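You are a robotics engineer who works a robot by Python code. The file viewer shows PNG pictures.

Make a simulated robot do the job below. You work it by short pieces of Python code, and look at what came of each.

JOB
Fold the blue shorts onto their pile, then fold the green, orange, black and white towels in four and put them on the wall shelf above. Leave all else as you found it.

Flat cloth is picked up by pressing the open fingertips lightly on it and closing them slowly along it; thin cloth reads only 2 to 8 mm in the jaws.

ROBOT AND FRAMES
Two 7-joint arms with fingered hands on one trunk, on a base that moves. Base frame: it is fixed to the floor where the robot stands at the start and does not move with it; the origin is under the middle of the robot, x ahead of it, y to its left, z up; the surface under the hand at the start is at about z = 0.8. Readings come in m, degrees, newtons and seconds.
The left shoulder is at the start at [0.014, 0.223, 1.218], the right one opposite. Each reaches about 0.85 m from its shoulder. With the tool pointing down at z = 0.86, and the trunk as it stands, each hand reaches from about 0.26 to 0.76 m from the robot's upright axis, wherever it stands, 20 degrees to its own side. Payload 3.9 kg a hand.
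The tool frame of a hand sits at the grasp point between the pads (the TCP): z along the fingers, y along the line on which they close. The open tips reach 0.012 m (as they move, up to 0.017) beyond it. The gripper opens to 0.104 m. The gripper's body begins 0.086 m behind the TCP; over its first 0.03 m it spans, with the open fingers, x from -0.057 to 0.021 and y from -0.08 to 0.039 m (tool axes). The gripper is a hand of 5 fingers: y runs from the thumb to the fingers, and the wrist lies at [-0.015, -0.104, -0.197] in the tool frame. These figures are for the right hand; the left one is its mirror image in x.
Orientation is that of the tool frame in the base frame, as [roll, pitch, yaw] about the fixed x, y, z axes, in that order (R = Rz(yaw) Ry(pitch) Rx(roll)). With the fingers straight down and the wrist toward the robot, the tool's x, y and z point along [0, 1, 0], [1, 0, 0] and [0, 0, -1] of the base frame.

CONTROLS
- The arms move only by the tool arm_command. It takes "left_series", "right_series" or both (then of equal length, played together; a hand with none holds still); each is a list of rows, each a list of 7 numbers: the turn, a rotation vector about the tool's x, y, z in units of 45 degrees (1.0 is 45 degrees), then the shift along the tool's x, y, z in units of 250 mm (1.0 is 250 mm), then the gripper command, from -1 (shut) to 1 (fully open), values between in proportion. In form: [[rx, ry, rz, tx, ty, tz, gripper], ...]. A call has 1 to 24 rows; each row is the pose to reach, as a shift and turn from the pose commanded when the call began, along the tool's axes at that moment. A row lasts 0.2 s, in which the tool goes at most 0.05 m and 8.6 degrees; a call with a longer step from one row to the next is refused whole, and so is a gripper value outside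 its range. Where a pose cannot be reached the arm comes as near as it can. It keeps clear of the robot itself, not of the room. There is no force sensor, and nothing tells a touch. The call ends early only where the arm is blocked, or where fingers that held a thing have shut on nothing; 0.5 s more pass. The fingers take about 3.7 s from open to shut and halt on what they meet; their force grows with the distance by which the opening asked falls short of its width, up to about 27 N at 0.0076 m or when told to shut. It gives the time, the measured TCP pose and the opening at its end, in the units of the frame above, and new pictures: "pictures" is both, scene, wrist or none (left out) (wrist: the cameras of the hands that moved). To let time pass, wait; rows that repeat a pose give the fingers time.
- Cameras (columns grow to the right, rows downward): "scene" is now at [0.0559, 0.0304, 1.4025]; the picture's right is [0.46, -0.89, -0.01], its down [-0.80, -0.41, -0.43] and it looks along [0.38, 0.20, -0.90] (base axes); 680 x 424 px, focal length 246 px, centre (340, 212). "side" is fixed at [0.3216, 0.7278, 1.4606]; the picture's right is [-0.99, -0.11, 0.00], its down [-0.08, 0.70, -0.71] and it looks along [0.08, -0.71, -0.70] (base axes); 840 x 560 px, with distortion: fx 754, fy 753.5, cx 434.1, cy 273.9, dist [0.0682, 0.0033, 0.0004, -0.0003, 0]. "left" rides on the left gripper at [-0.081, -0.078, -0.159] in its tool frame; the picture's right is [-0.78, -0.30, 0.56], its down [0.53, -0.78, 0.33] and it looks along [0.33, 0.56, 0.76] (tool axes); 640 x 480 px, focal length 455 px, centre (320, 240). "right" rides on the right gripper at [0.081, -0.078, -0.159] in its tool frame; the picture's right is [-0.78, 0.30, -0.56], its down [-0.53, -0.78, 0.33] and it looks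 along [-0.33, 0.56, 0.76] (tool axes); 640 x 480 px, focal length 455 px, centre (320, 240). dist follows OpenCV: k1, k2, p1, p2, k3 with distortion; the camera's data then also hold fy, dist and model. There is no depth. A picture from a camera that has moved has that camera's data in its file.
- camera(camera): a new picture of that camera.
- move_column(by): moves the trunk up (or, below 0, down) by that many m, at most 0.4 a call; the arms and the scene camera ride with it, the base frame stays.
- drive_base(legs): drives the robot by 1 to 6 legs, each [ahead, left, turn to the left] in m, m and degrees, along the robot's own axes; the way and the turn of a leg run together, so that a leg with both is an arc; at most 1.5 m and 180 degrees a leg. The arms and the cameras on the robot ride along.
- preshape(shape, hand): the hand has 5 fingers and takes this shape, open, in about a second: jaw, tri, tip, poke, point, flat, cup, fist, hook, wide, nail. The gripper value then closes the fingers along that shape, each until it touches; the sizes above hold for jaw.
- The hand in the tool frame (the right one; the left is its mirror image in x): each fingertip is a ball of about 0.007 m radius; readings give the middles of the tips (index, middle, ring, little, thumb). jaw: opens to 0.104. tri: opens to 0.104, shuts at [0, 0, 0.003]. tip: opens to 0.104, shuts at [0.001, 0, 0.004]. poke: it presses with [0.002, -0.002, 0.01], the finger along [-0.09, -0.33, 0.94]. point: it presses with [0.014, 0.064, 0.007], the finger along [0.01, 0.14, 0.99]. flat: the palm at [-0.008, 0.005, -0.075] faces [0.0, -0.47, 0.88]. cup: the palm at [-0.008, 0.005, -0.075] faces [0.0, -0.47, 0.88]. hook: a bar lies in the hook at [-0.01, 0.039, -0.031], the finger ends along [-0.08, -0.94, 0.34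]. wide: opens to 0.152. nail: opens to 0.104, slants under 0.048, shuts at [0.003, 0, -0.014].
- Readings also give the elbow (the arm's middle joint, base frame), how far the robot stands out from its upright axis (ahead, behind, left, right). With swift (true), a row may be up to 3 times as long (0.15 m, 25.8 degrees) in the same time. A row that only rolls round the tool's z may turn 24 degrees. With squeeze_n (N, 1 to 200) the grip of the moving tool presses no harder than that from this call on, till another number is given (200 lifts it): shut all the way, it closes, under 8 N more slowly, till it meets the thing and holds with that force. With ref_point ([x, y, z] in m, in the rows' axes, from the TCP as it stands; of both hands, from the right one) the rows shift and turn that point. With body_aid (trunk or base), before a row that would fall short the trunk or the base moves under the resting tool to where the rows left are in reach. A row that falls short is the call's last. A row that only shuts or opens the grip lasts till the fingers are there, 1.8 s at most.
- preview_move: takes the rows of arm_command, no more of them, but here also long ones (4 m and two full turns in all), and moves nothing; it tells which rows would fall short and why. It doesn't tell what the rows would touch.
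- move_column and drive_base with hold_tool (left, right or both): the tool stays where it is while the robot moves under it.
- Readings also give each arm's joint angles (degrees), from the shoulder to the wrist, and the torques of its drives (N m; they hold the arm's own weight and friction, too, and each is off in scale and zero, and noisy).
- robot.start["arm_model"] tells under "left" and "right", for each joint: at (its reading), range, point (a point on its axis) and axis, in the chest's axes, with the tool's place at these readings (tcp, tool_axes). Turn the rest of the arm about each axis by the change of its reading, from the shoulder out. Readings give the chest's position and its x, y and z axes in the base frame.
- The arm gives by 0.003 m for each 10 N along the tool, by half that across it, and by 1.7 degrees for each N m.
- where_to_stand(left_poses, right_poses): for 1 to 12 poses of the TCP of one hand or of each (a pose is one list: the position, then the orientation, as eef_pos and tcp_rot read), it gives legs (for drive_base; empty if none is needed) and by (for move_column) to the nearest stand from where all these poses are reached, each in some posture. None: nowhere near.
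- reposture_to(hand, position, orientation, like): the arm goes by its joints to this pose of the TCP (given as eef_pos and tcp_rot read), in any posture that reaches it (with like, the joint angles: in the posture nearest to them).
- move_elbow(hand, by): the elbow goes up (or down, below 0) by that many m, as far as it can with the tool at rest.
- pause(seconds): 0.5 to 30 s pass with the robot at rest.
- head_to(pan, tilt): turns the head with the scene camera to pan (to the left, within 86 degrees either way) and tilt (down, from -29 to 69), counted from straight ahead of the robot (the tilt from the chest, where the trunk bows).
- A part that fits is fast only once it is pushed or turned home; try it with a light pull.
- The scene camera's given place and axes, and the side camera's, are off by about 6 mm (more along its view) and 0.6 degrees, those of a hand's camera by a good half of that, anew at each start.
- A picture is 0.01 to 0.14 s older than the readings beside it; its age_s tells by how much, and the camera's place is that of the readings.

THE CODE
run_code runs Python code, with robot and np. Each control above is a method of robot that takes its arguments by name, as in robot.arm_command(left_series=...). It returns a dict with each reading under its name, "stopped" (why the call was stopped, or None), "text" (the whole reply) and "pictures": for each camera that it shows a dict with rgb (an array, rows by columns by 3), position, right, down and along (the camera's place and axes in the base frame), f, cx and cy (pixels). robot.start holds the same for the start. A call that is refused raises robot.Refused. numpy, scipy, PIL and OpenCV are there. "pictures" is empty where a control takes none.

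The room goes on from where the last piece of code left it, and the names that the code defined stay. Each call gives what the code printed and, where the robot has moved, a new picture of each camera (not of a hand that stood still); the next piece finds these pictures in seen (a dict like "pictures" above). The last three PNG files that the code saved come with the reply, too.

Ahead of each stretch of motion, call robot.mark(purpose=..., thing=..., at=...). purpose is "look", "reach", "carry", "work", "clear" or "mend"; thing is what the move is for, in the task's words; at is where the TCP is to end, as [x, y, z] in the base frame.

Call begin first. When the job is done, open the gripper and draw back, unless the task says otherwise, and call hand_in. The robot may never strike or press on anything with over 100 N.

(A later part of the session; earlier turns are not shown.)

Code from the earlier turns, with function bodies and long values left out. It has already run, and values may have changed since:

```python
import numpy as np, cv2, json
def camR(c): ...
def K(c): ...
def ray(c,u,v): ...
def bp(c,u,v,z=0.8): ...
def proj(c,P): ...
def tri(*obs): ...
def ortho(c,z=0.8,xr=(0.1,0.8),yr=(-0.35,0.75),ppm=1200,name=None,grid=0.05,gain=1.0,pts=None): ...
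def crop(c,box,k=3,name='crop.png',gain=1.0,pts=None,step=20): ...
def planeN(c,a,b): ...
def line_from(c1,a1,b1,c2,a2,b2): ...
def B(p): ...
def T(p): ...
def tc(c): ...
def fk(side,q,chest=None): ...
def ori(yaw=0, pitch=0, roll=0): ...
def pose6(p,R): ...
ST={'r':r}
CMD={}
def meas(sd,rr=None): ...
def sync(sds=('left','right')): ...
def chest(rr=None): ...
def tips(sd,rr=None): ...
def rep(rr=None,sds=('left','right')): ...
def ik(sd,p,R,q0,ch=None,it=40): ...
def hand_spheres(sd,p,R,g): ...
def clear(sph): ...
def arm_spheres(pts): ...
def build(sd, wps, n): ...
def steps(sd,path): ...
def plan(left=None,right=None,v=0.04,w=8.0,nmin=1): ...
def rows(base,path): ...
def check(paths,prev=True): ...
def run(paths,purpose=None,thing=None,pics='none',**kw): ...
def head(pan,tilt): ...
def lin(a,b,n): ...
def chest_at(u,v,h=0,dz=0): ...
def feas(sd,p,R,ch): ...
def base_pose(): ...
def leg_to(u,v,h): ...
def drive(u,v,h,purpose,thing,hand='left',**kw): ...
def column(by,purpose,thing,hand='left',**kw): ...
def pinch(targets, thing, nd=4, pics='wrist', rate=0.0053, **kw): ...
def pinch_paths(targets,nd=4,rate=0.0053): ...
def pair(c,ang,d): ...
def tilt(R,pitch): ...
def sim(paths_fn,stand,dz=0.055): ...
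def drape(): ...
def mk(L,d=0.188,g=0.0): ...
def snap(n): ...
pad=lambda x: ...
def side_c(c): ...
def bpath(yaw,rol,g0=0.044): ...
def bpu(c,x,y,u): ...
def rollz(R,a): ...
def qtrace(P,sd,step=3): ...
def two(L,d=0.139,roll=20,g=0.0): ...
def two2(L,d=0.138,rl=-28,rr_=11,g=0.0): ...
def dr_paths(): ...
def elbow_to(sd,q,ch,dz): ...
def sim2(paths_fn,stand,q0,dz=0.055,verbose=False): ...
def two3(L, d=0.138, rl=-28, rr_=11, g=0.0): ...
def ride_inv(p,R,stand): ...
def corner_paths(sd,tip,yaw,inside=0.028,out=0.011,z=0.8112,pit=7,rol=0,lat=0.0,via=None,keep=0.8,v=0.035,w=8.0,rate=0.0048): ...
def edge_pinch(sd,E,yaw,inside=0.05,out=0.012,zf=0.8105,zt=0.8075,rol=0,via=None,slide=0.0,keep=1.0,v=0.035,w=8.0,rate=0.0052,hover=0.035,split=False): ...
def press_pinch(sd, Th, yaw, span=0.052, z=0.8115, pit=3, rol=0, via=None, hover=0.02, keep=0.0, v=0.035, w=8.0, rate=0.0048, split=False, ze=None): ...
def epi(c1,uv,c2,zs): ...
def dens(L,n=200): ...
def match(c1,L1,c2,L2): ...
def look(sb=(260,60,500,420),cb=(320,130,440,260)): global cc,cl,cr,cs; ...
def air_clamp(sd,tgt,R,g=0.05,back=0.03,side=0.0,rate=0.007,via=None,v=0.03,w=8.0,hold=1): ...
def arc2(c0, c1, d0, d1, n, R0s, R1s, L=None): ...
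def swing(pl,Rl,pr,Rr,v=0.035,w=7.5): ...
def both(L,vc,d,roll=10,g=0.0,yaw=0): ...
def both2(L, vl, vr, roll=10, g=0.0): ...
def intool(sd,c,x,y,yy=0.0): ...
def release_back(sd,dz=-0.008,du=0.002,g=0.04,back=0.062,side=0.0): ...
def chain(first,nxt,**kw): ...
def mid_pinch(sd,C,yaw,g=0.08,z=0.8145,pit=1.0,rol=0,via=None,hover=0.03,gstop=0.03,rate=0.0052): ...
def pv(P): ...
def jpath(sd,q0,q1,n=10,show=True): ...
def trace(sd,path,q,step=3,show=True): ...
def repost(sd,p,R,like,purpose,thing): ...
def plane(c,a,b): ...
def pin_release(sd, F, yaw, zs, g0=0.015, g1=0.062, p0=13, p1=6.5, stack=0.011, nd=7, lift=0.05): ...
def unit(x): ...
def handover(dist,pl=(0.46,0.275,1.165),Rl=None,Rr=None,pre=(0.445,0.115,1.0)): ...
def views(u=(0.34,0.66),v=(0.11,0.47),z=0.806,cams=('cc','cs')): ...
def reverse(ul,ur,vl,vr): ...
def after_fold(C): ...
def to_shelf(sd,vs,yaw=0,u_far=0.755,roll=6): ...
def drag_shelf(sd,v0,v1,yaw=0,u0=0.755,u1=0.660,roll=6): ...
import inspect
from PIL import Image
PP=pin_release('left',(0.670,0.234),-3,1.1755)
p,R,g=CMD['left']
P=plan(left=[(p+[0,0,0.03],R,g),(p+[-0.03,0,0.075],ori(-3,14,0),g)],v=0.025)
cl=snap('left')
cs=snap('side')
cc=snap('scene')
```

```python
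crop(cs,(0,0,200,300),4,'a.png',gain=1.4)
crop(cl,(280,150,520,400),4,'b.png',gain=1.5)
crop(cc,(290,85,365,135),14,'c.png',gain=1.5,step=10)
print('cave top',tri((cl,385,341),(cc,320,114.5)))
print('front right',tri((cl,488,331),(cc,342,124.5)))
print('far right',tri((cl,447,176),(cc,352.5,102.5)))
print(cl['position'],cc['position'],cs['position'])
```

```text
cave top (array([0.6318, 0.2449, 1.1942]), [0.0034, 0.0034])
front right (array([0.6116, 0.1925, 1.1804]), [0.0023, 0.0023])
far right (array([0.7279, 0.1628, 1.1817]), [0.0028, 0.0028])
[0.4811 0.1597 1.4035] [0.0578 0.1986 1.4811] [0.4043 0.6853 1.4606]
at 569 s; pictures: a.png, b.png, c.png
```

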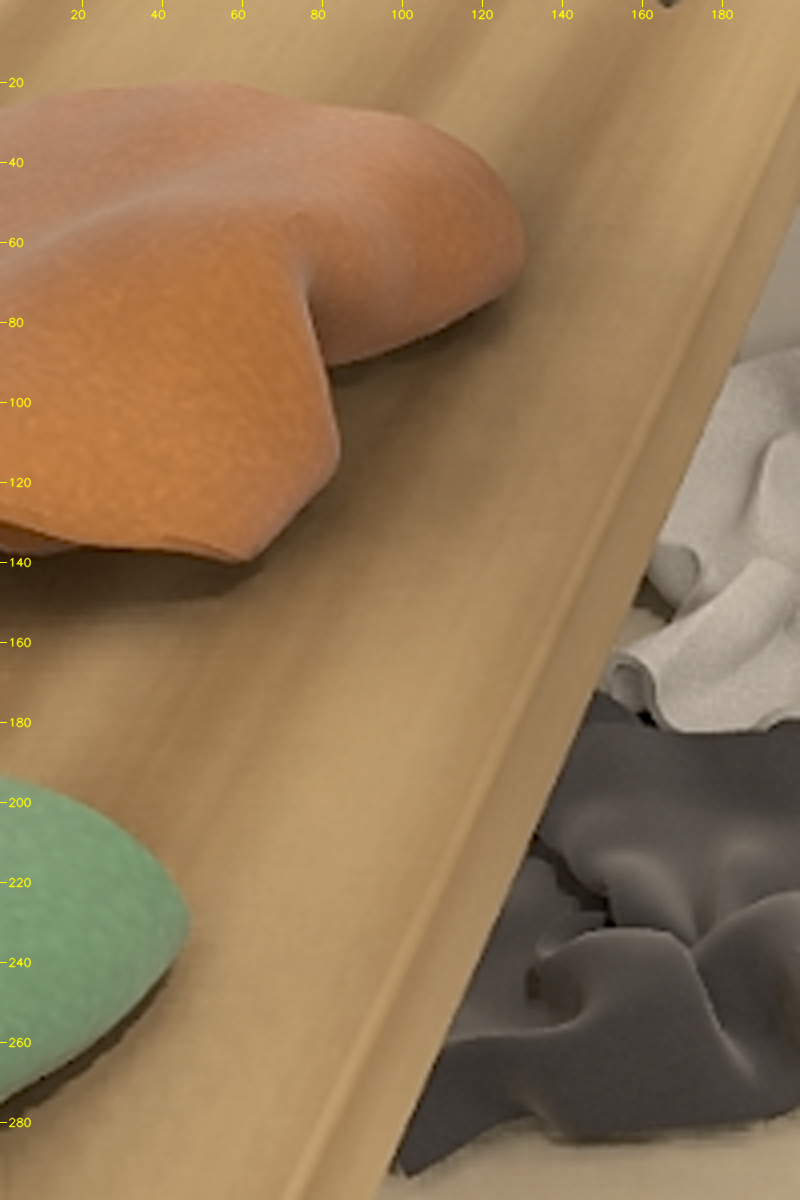

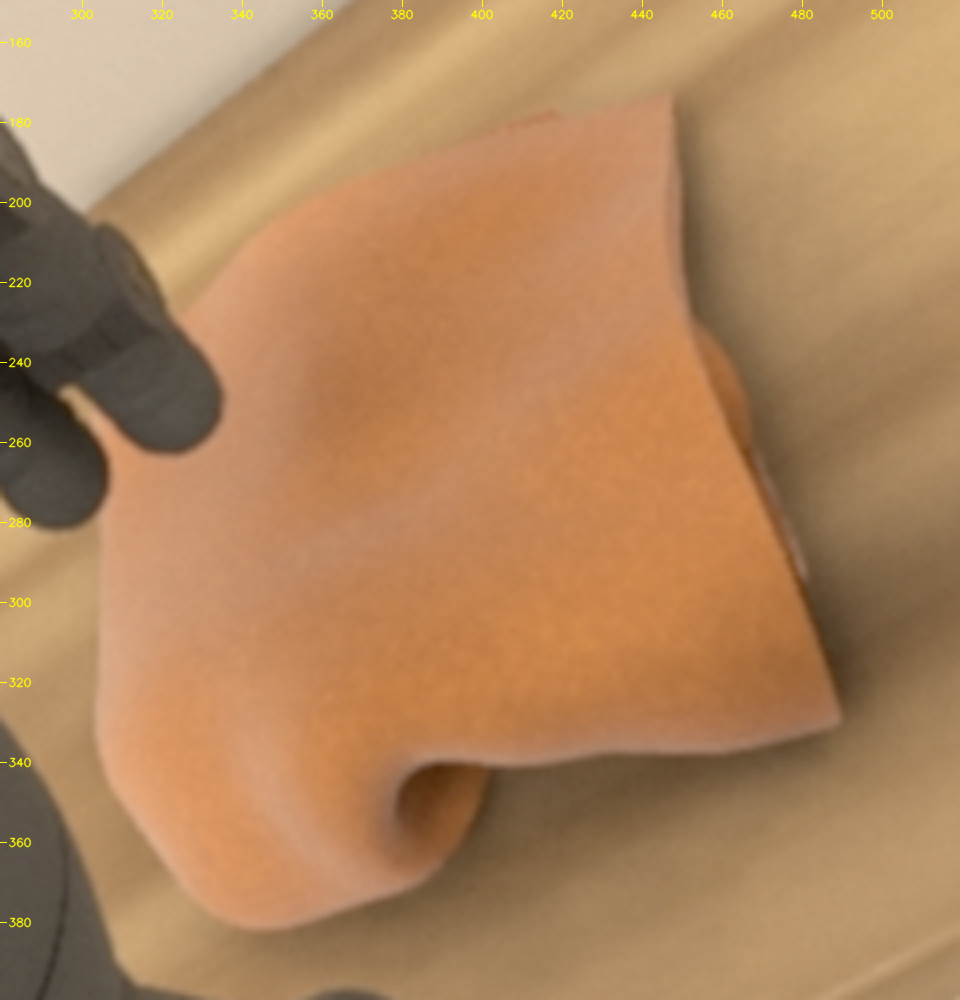

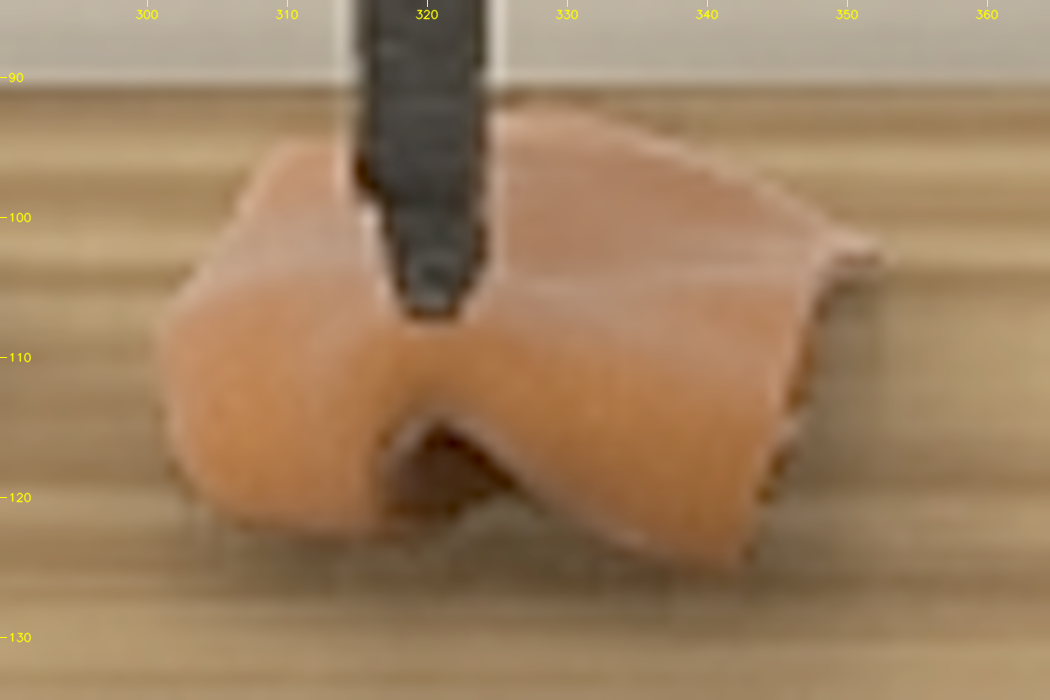

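```python
print('C0',tri((cs,61,139),(cl,304,328)),tri((cs,61,139),(cc,301,108)))
print('lobe',tri((cs,84,115),(cl,345,380)),tri((cs,84,115),(cc,306,121)))
for uv in [(61,139),(84,115),(75,57),(20,136)]:
    print(uv,[ (z,np.round(bp(cs,*uv,z),3)[:2],proj(cl,bp(cs,*uv,z)).round(0),proj(cc,bp(cs,*uv,z)).round(1)) for z in (1.175,1.185,1.195,1.205)])
print(tri((cs,130,62),(cl,470,336)),tri((cs,126,70),(cl,488,331)))
for yaw,rol in [(-85,0),(-85,15),(-85,25),(-100,25),(-100,35),(-70,25)]:
    q,e=ik('left',np.array([0.64,0.245,1.19]),ori(yaw,0,rol),ST['r']['left_joint angles']);print(yaw,rol,q.round(0),round(e,4),fk('left',q,chest())[2][3].round(3))
```

```text
C0 (array([0.6465, 0.2845, 1.1966]), [0.0184, 0.0184]) (array([0.6294, 0.2956, 1.2024]), [0.0102, 0.0102])
lobe (array([0.6206, 0.2726, 1.1943]), [0.0011, 0.0011]) (array([0.6146, 0.2793, 1.1933]), [0.0046, 0.0046])
(61, 139) [(1.175, array([0.64 , 0.272]), array([358., 364.]), array([311.3, 120.9])), (1.185, array([0.632, 0.286]), array([333., 381.]), array([304.7, 118.7])), (1.195, array([0.624, 0.301]), array([308., 399.]), array([297.9, 116.4])), (1.205, array([0.616, 0.315]), array([281., 418.]), array([290.8, 114.1]))]
(84, 115) [(1.175, array([0.635, 0.244]), array([396., 349.]), array([322.3, 122. ])), (1.185, array([0.627, 0.259]), array([371., 367.]), array([315.6, 119.8])), (1.195, array([0.619, 0.275]), array([344., 386.]), array([308.5, 117.5])), (1.205, array([0.611, 0.29 ]), array([315., 406.]), array([301.2, 115.1]))]
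(75, 57) [(1.175, array([0.665, 0.167]), array([483., 245.]), array([352.6, 116.2])), (1.185, array([0.656, 0.185]), array([457., 264.]), array([345.7, 114.2])), (1.195, array([0.646, 0.203]), array([429., 284.]), array([338.4, 112. ])), (1.205, array([0.637, 0.222]), array([400., 305.]), array([330.9, 109.8]))]
(20, 136) [(1.175, array([0.667, 0.269]), array([351., 328.]), array([313.2, 115.8])), (1.185, array([0.658, 0.283]), array([329., 345.]), array([306.9, 113.8])), (1.195, array([0.648, 0.298]), array([304., 362.]), array([300.2, 111.6])), (1.205, array([0.639, 0.312]), array([279., 381.]), array([293.2, 109.4]))]
(array([0.6111, 0.1986, 1.1882]), [0.0017, 0.0017]) (array([0.6172, 0.1912, 1.1769]), [0.0036, 0.0036])
-85 0 [ 94.  -2. -37.  15.  73. -90. -68.] 0.0261 [0.319 0.399 1.315]
-85 15 [ 89.   4. -43.  33.  75. -83. -66.] 0.0001 [0.321 0.429 1.282]
-85 25 [ 82.  11. -46.  53.  73. -77. -61.] 0.0001 [0.317 0.469 1.247]
-100 25 [ 86.   7. -44.  39.  81. -83. -82.] 0.0 [0.32  0.449 1.268]
-100 35 [ 80.  14. -47.  56.  82. -74. -80.] 0.0 [0.312 0.489 1.235]
-70 25 [ 81.  12. -49.  61.  62. -75. -40.] 0.0 [0.315 0.474 1.24 ]
at 569 s; pictures: none, as the robot has not moved
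```

```python
Rs=ori(-94,2.5,22)
C=np.array([0.638,0.243,1.1975])
P=plan(left=[((0.61,0.238,1.268),ori(-45,6,12),0.06),(C+[-0.006,0,0.035],Rs,0.0565)],v=0.03)
P['left']+=lin(P['left'][-1],(C+[0,0,0.006],Rs,0.0565),2)+[(C,Rs,0.0565)]
check(P)
qtrace if False else None
q=ST['r']['left_joint angles']
for p,R,g in P['left']:
    q,e=ik('left',p,R,q);print(q.round(0),round(e,4))
```

```text
left 18 rows ikerr 0.0002 q [ 85.   6. -39.  41.  76. -84. -75.] elbow [0.32  0.445 1.263] {'shelf': (0.053, 'f')}
preview: every row is in reach
left fingertips at the last pose, as now bent (base frame): [[0.602, 0.275, 1.193], [0.618, 0.276, 1.2], [0.631, 0.276, 1.21], [0.641, 0.279, 1.225], [0.603, 0.353, 1.193]]
[ 82.   9. -45.  78.  31. -93.  36.] 0.0
[ 82.   9. -45.  78.  34. -92.  32.] 0.0
[ 83.  10. -44.  77.  37. -90.  26.] 0.0
[ 83.  10. -44.  75.  41. -88.  19.] 0.0
[ 84.  10. -44.  73.  45. -87.  11.] 0.0
[ 85.  10. -43.  70.  49. -86.   3.] 0.0
[ 86.  10. -43.  66.  53. -85.  -6.] 0.0
[ 86.  10. -42.  64.  57. -84. -15.] 0.0
[ 86.  10. -41.  62.  61. -83. -24.] 0.0
[ 86.  10. -40.  59.  64. -83. -33.] 0.0
[ 86.  10. -40.  56.  68. -83. -43.] 0.0
[ 86.   9. -39.  52.  71. -83. -52.] 0.0
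[ 87.   8. -39.  48.  73. -84. -60.] 0.0
[ 88.   7. -38.  44.  75. -85. -67.] 0.0
[ 89.   6. -38.  40.  77. -86. -73.] 0.0
[ 87.   6. -38.  40.  76. -85. -74.] 0.0002
[ 86.   6. -39.  40.  76. -84. -75.] 0.0002
[ 85.   6. -39.  41.  76. -84. -75.] 0.0
at 569 s; pictures: scene, side
```

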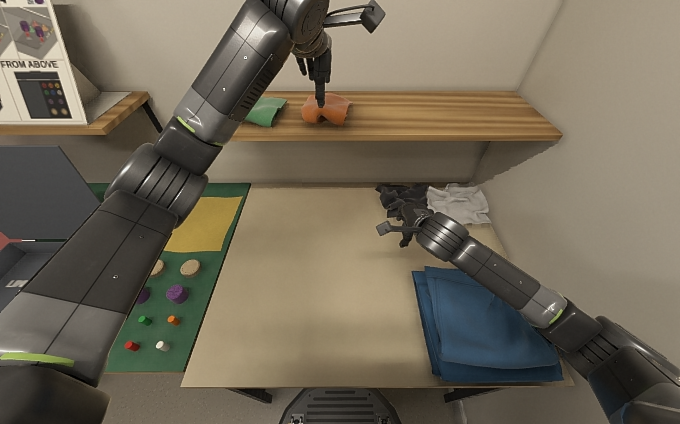

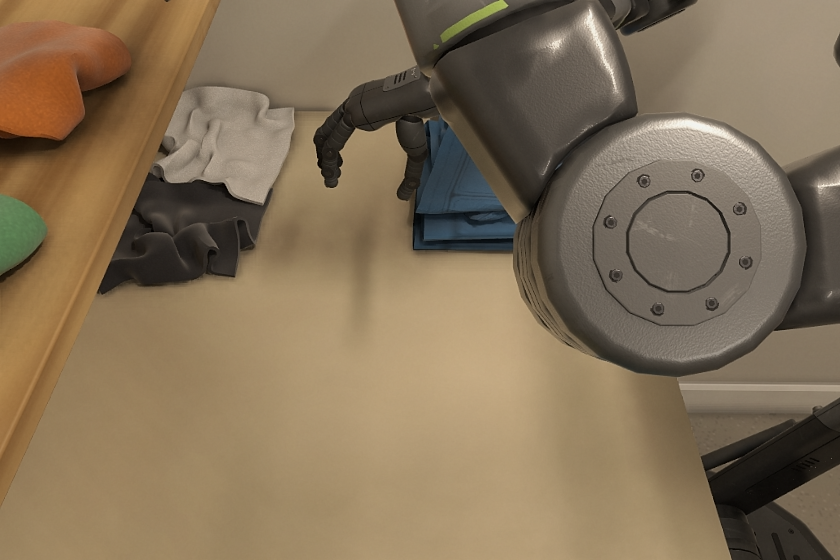

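```python
run(P,'reach','orange towel')
rep(sds=('left',));print(tips('left').round(4))
cl=snap('left');cs=snap('side');cc=snap('scene')
crop(cs,(0,0,200,300),4,'a.png',gain=1.4)
crop(cl,(200,150,640,480),2.5,'b.png',gain=1.5)
crop(cc,(290,85,365,135),14,'c.png',gain=1.5,step=10);
```

```text
t 573.5 stopped None base [-0.0154  0.1982] 0.2 chest [-0.0452  0.1987  1.2756]
  left p [0.6368 0.2413 1.1986] err [-0.0012 -0.0017  0.0011] rot err 0.4 gap 0.0571 elbow [0.3201 0.4447 1.261 ]
    q [84.5, 6.0, -37.3, 41.7, 74.2, -84.3, -73.8] tq [26.73, 0.4, 3.27, 5.26, 0.52, 0.74, 0.05]
[[0.6302 0.2068 1.1937]
 [0.6454 0.2049 1.2006]
 [0.66   0.2028 1.2105]
 [0.6689 0.2014 1.2277]
 [0.6406 0.2781 1.1947]]
at 574 s; pictures: scene, left, side, a.png, b.png, c.png
```

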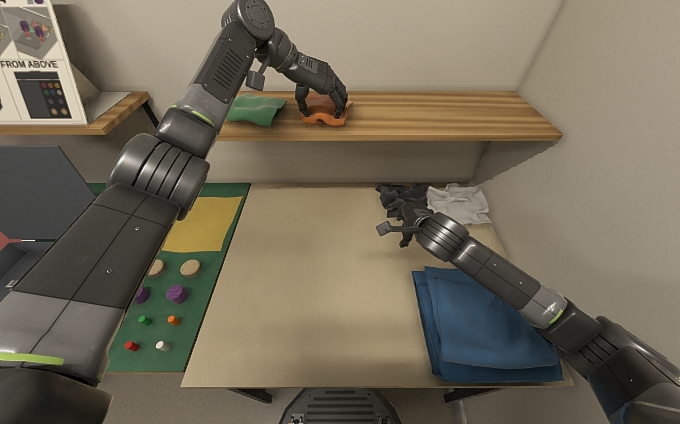

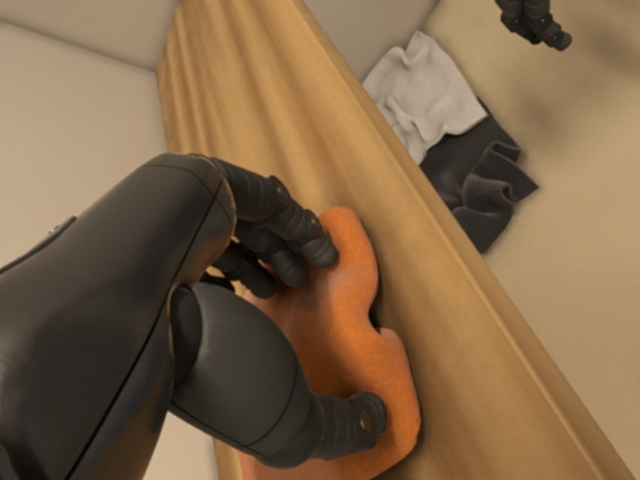

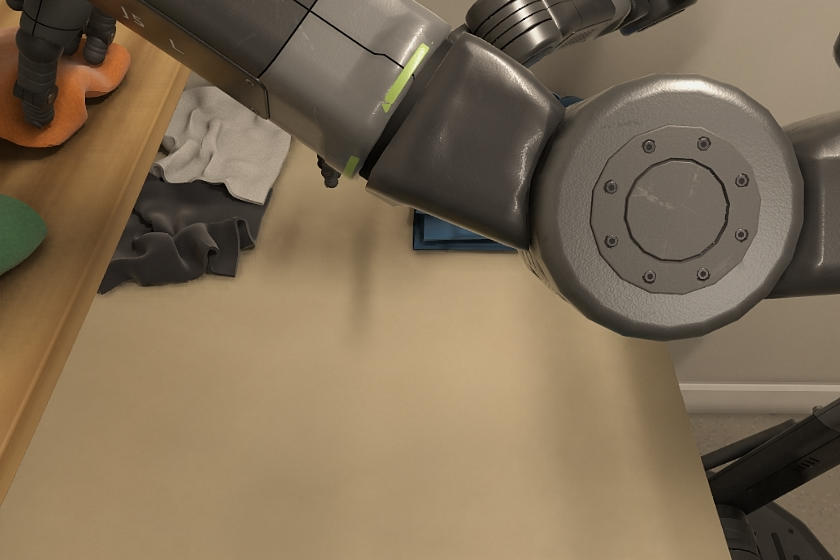

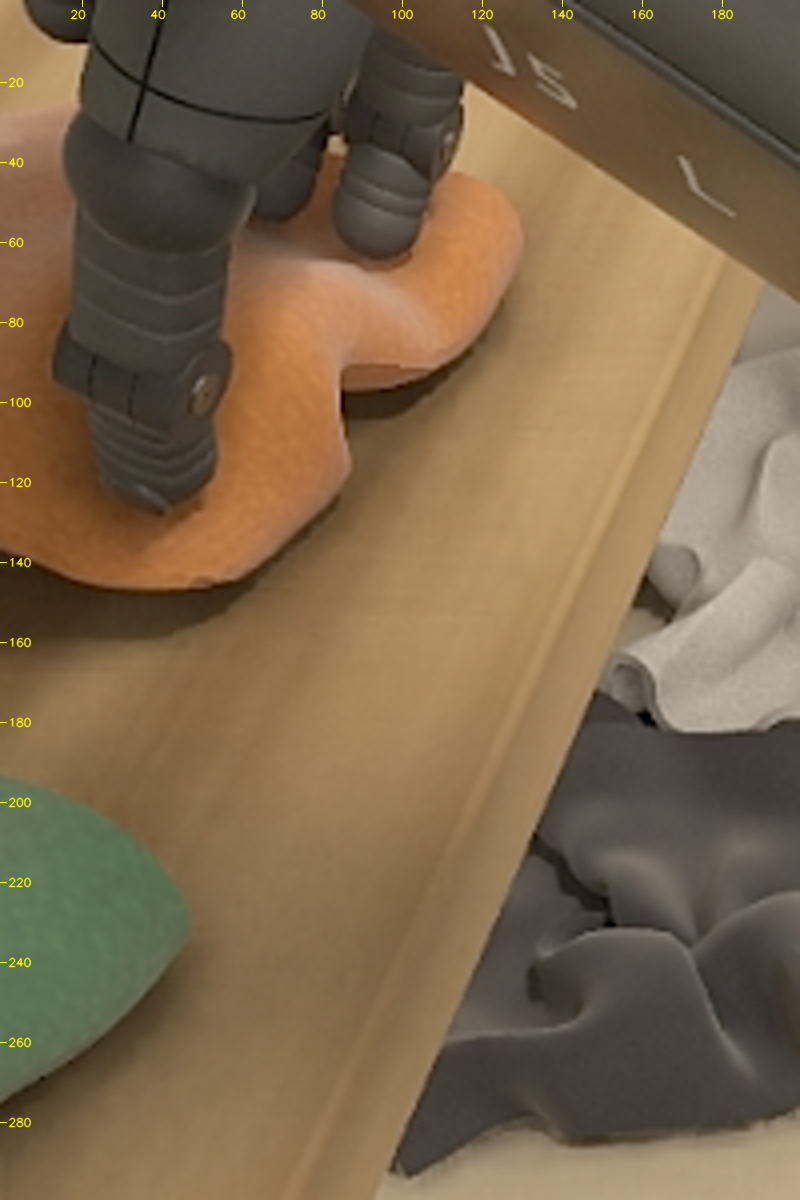

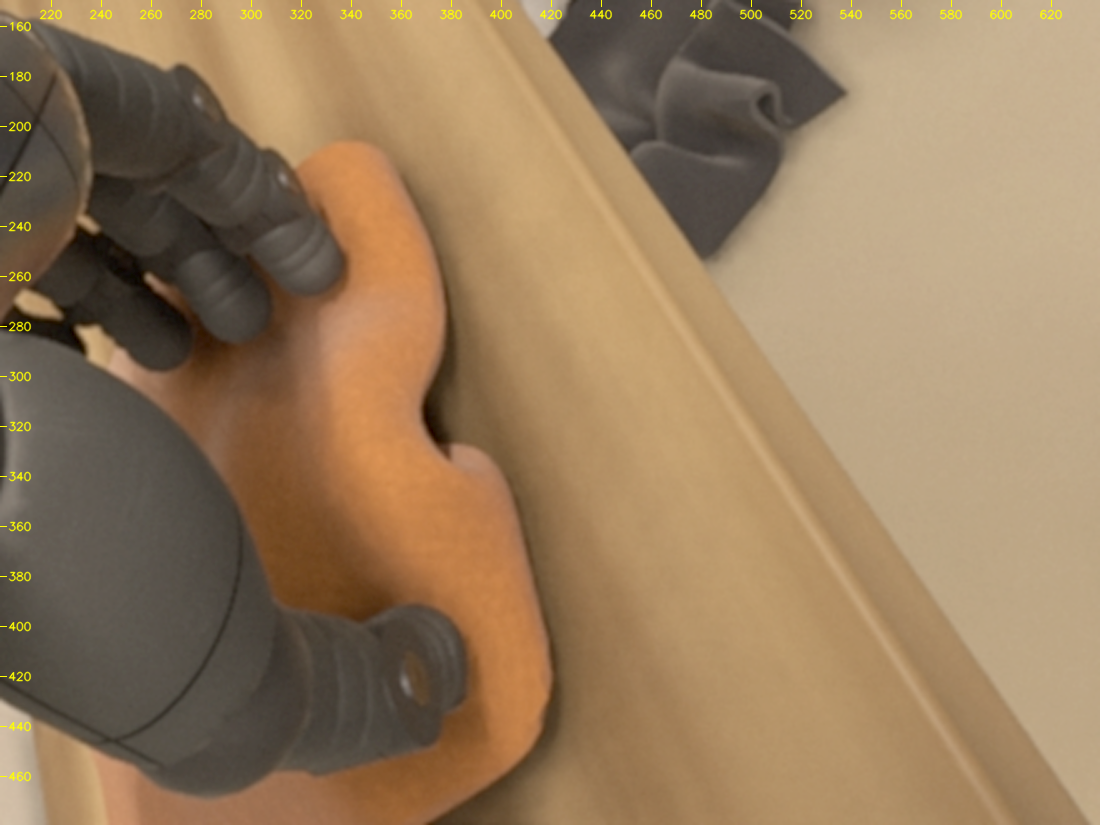

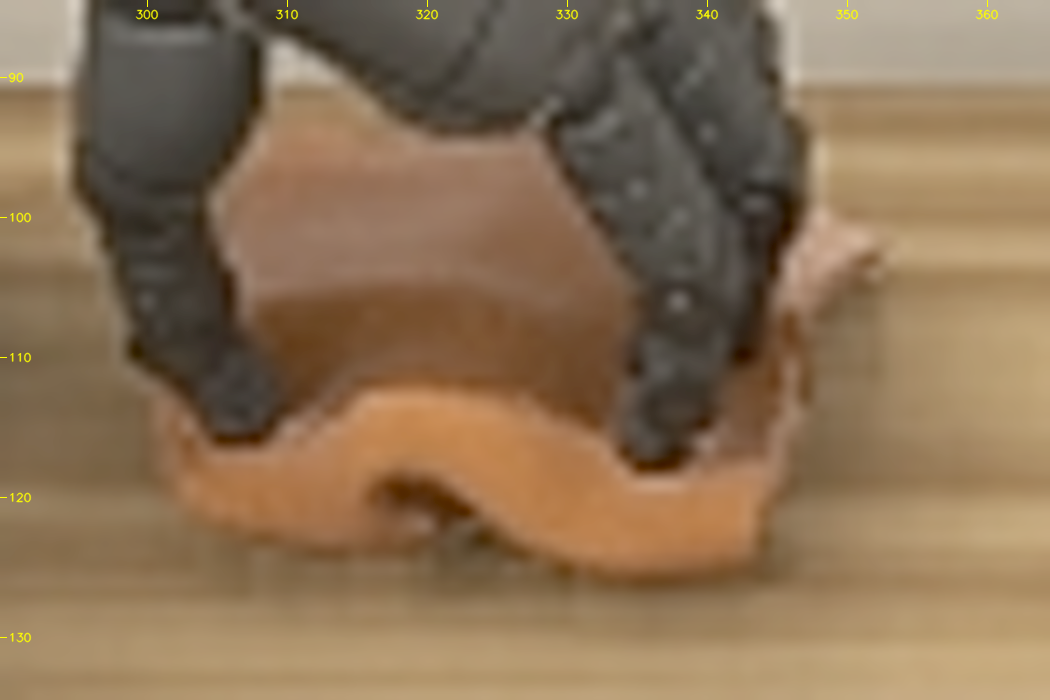

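```python
a=(C+[0,0,-0.0025],Rs,0.0565);b=(C+[-0.001,0.008,-0.0035],Rs,0.084)
P={'left':[a]+lin(a,b,6)}
run(P,'work','orange towel')
rep(sds=('left',));print(tips('left').round(4))
cl=snap('left');cs=snap('side');cc=snap('scene')
crop(cs,(0,0,200,300),4,'a.png',gain=1.4)
crop(cl,(200,150,640,480),2.5,'b.png',gain=1.5)
crop(cc,(290,85,365,135),14,'c.png',gain=1.5,step=10);
```

```text
t 575.5 stopped None base [-0.0154  0.1982] 0.2 chest [-0.0449  0.1988  1.2756]
  left p [0.6362 0.2493 1.1951] err [-0.0008 -0.0017  0.0011] rot err 0.3 gap 0.0837 elbow [0.3188 0.4509 1.256 ]
    q [83.7, 7.1, -37.0, 43.0, 74.3, -84.7, -73.9] tq [28.42, -1.3, 3.58, 5.06, 0.6, 0.94, 0.06]
[[0.6286 0.1971 1.1928]
 [0.6449 0.199  1.1979]
 [0.6574 0.1995 1.208 ]
 [0.667  0.1991 1.227 ]
 [0.6411 0.2992 1.1901]]
at 576 s; pictures: scene, left, side, a.png, b.png, c.png
```

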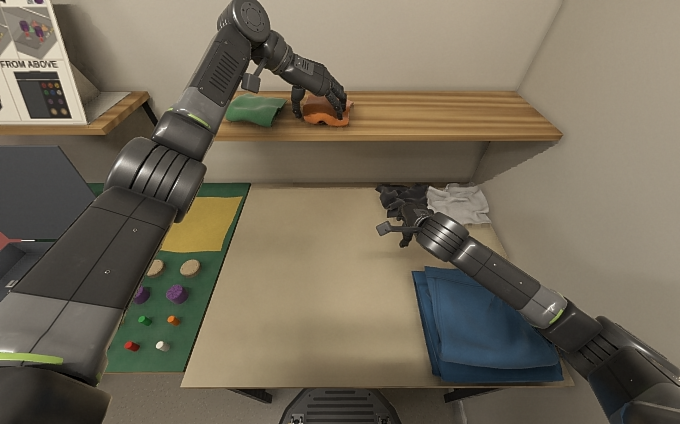

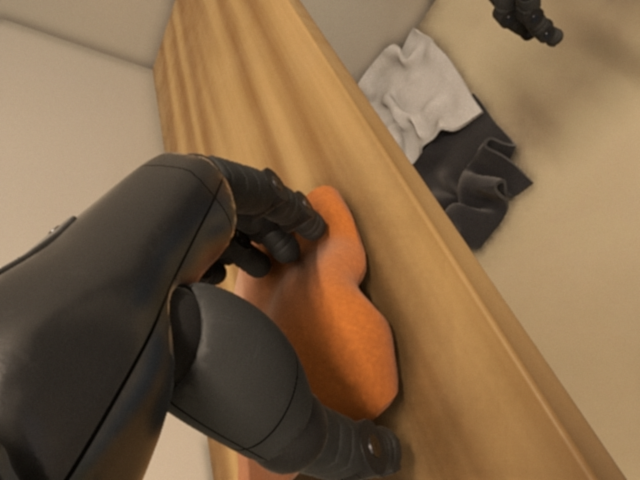

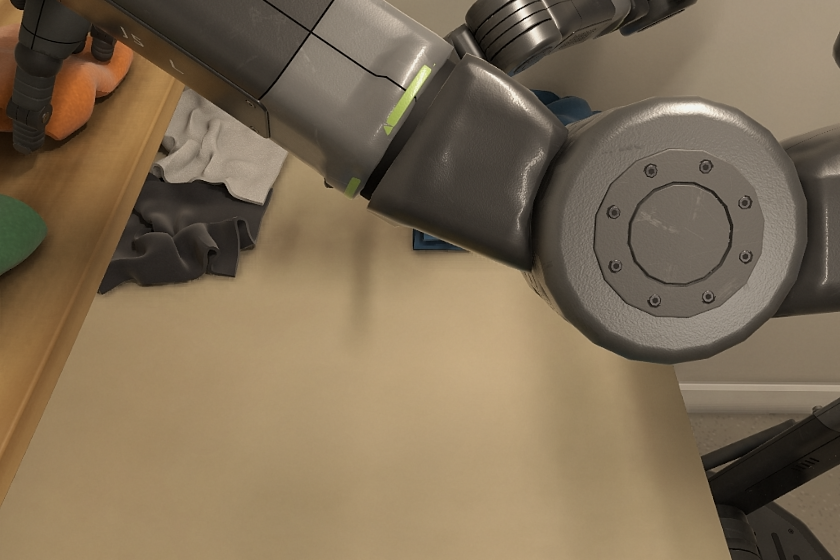

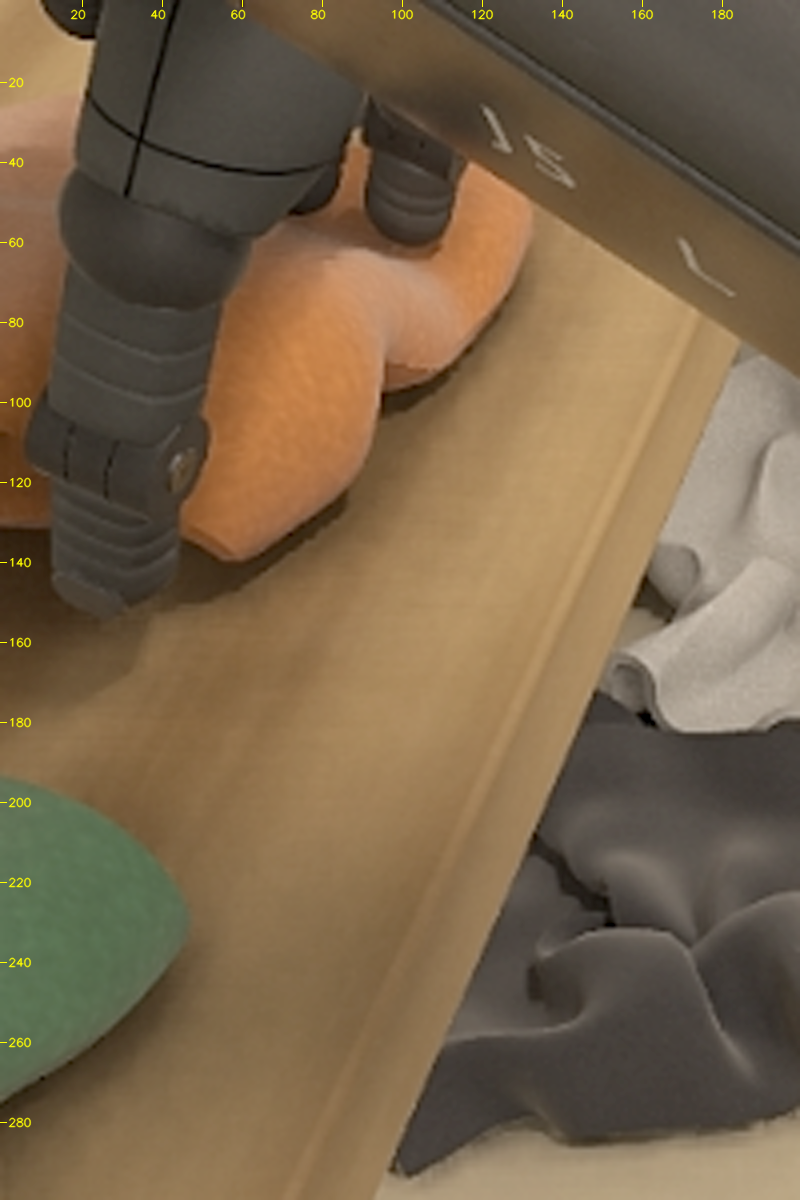

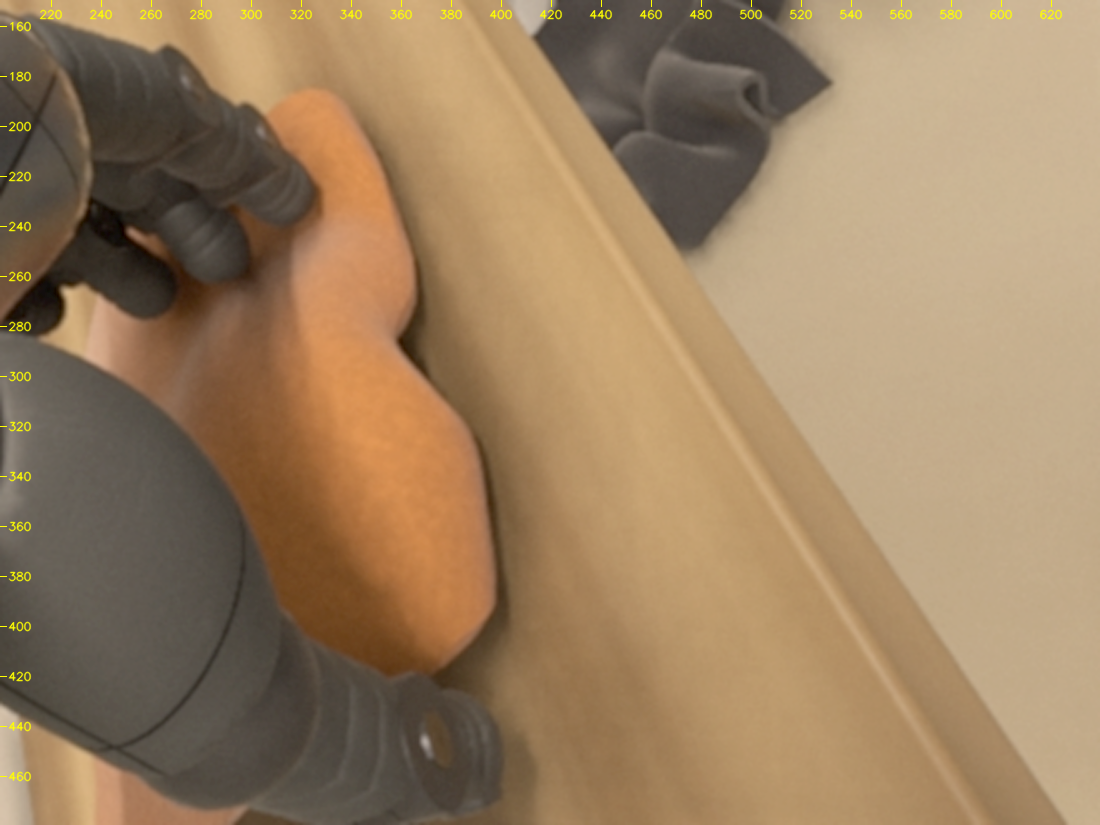

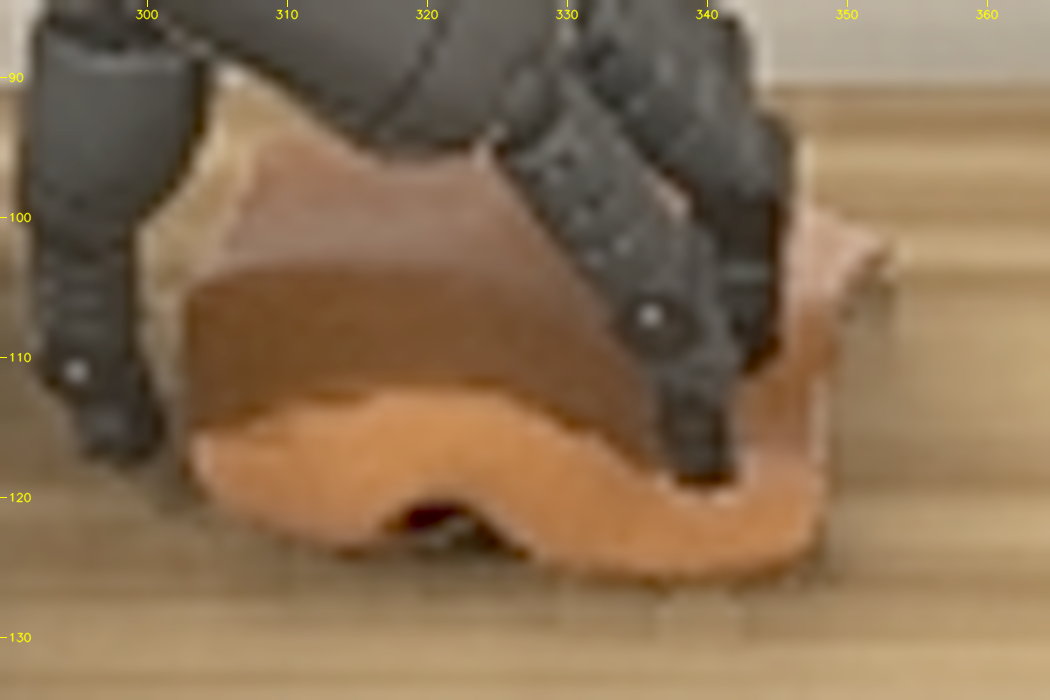

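```python
p,R,g=CMD['left']
P=plan(left=[(p+[-0.002,0.001,0.035],R,g),((0.585,0.255,1.265),ori(-60,8,14),0.07)],v=0.03)
run(P,'clear','orange towel')
rep(sds=('left',))
cl=snap('left');cs=snap('side');cc=snap('scene')
crop(cs,(0,0,200,300),4,'a.png',gain=1.4)
ortho(cl,1.185,(0.58,0.82),(0.12,0.38),3400,'b.png',grid=0.02,gain=1.3)
crop(cc,(215,80,365,140),8,'c.png',gain=1.5,step=10);
```

```text
t 577.4 stopped None base [-0.0154  0.1982] 0.2 chest [-0.0454  0.1991  1.2743]
  left p [0.5836 0.2534 1.2652] err [-0.0014 -0.0016  0.0002] rot err 0.3 gap 0.0722 elbow [0.311  0.4961 1.246 ]
    q [82.1, 15.2, -39.2, 73.9, 62.8, -86.0, -19.3] tq [26.69, -0.08, 5.42, 3.24, 0.01, 1.25, 0.06]
at 577 s; pictures: scene, left, side, a.png, b.png, c.png
```

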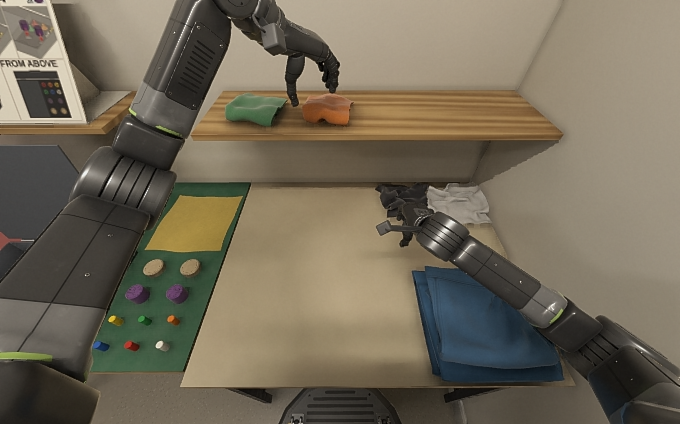

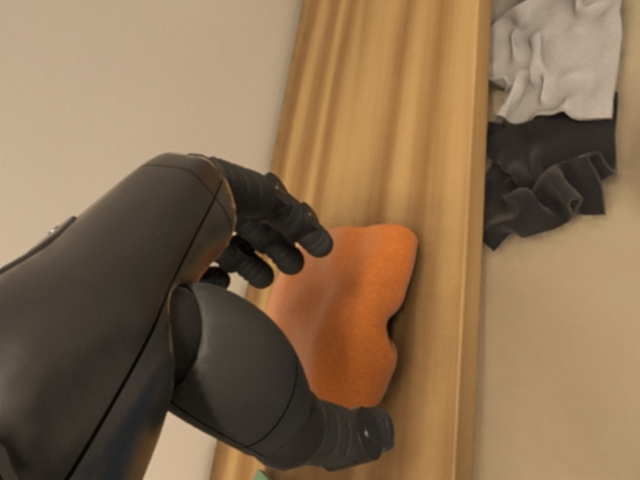

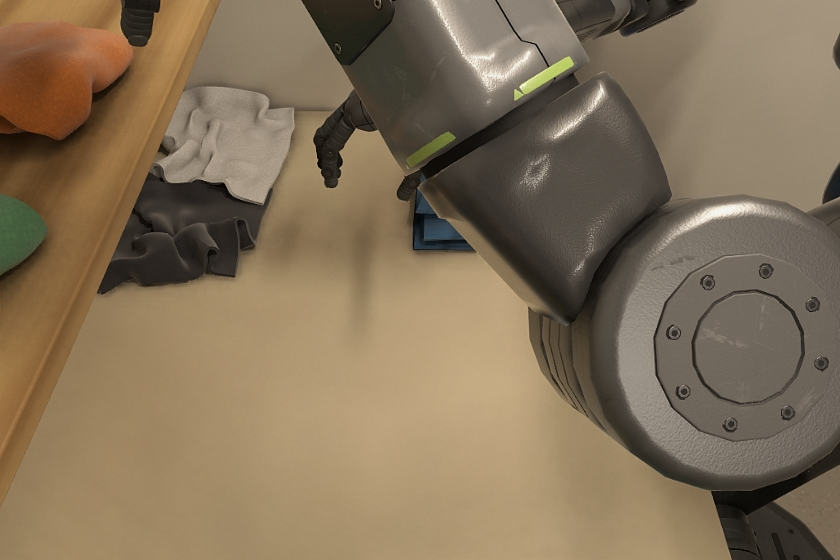

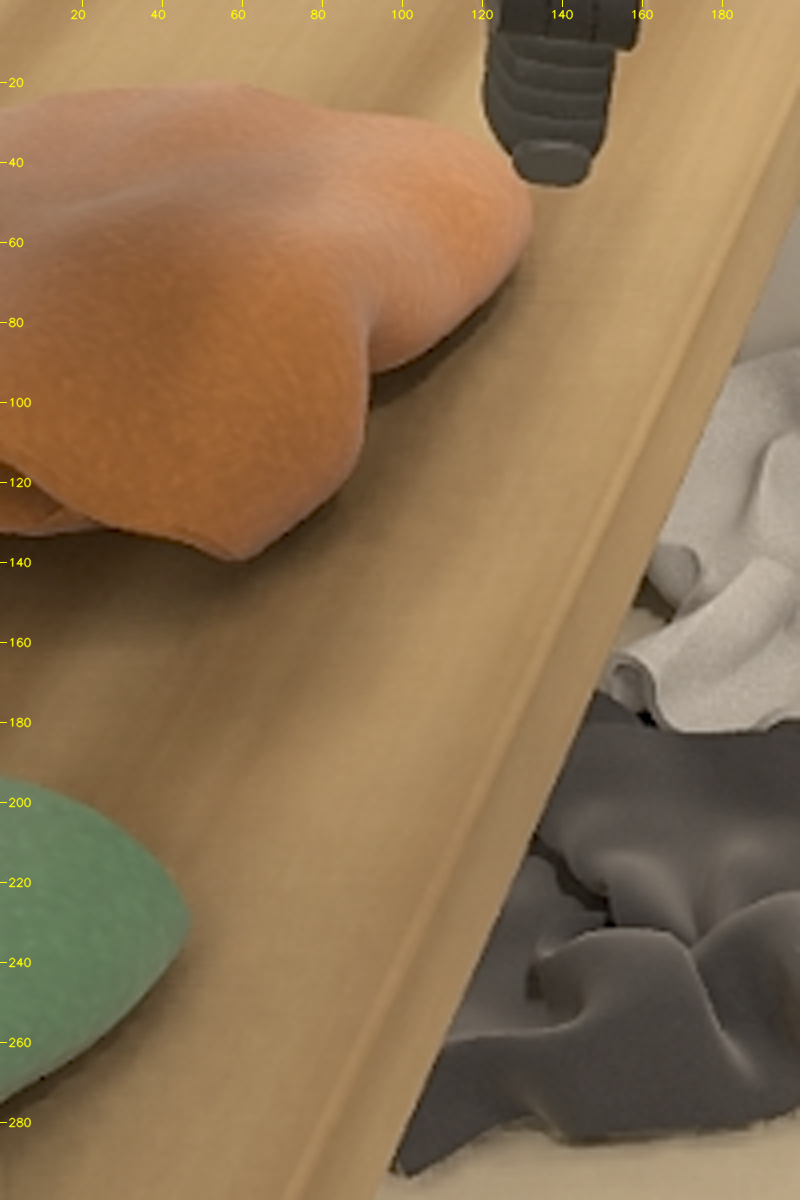

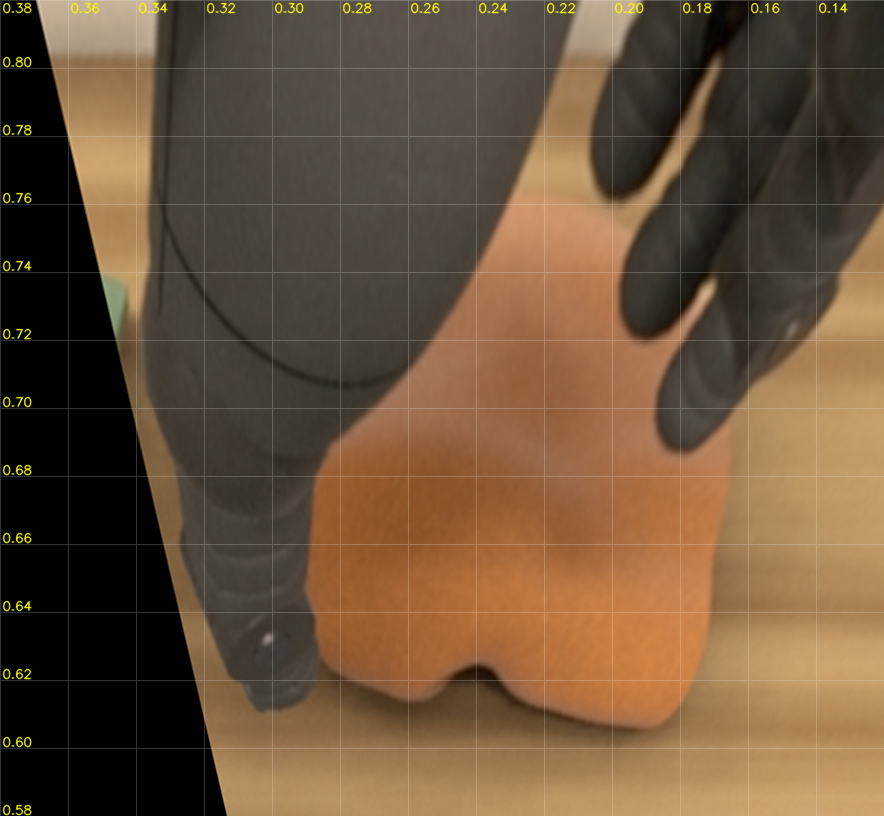

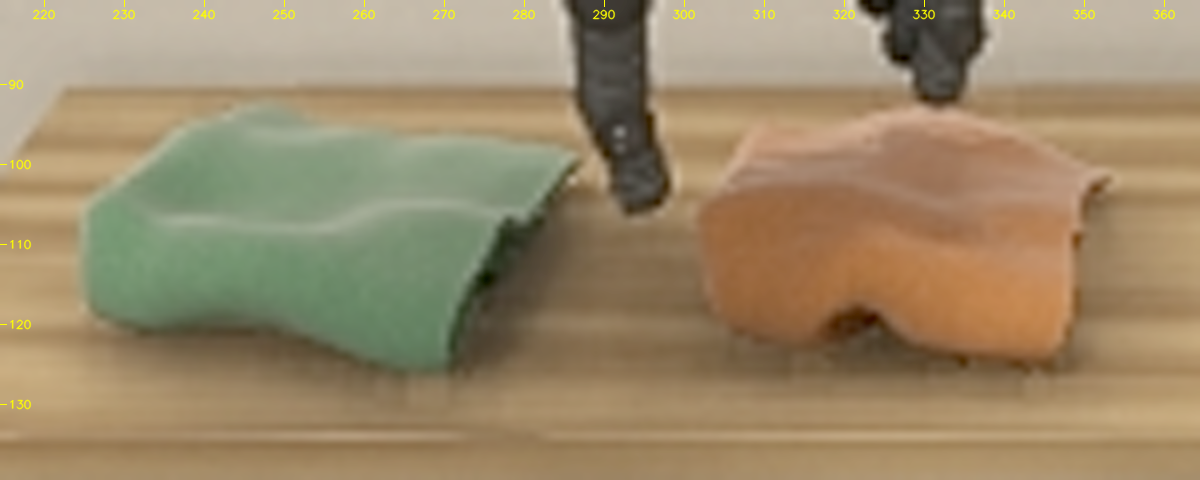

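```python
cr=snap('right')
ortho(cs,0.806,(0.56,0.84),(-0.2,0.1),3000,'a.png',grid=0.02,gain=2.0)
ortho(cl,0.806,(0.56,0.84),(-0.2,0.1),3000,'b.png',grid=0.02,gain=2.0)
crop(cr,(0,0,640,480),1.8,'c.png',gain=1.8);
```

```text
at 577 s; pictures: a.png, b.png, c.png
```

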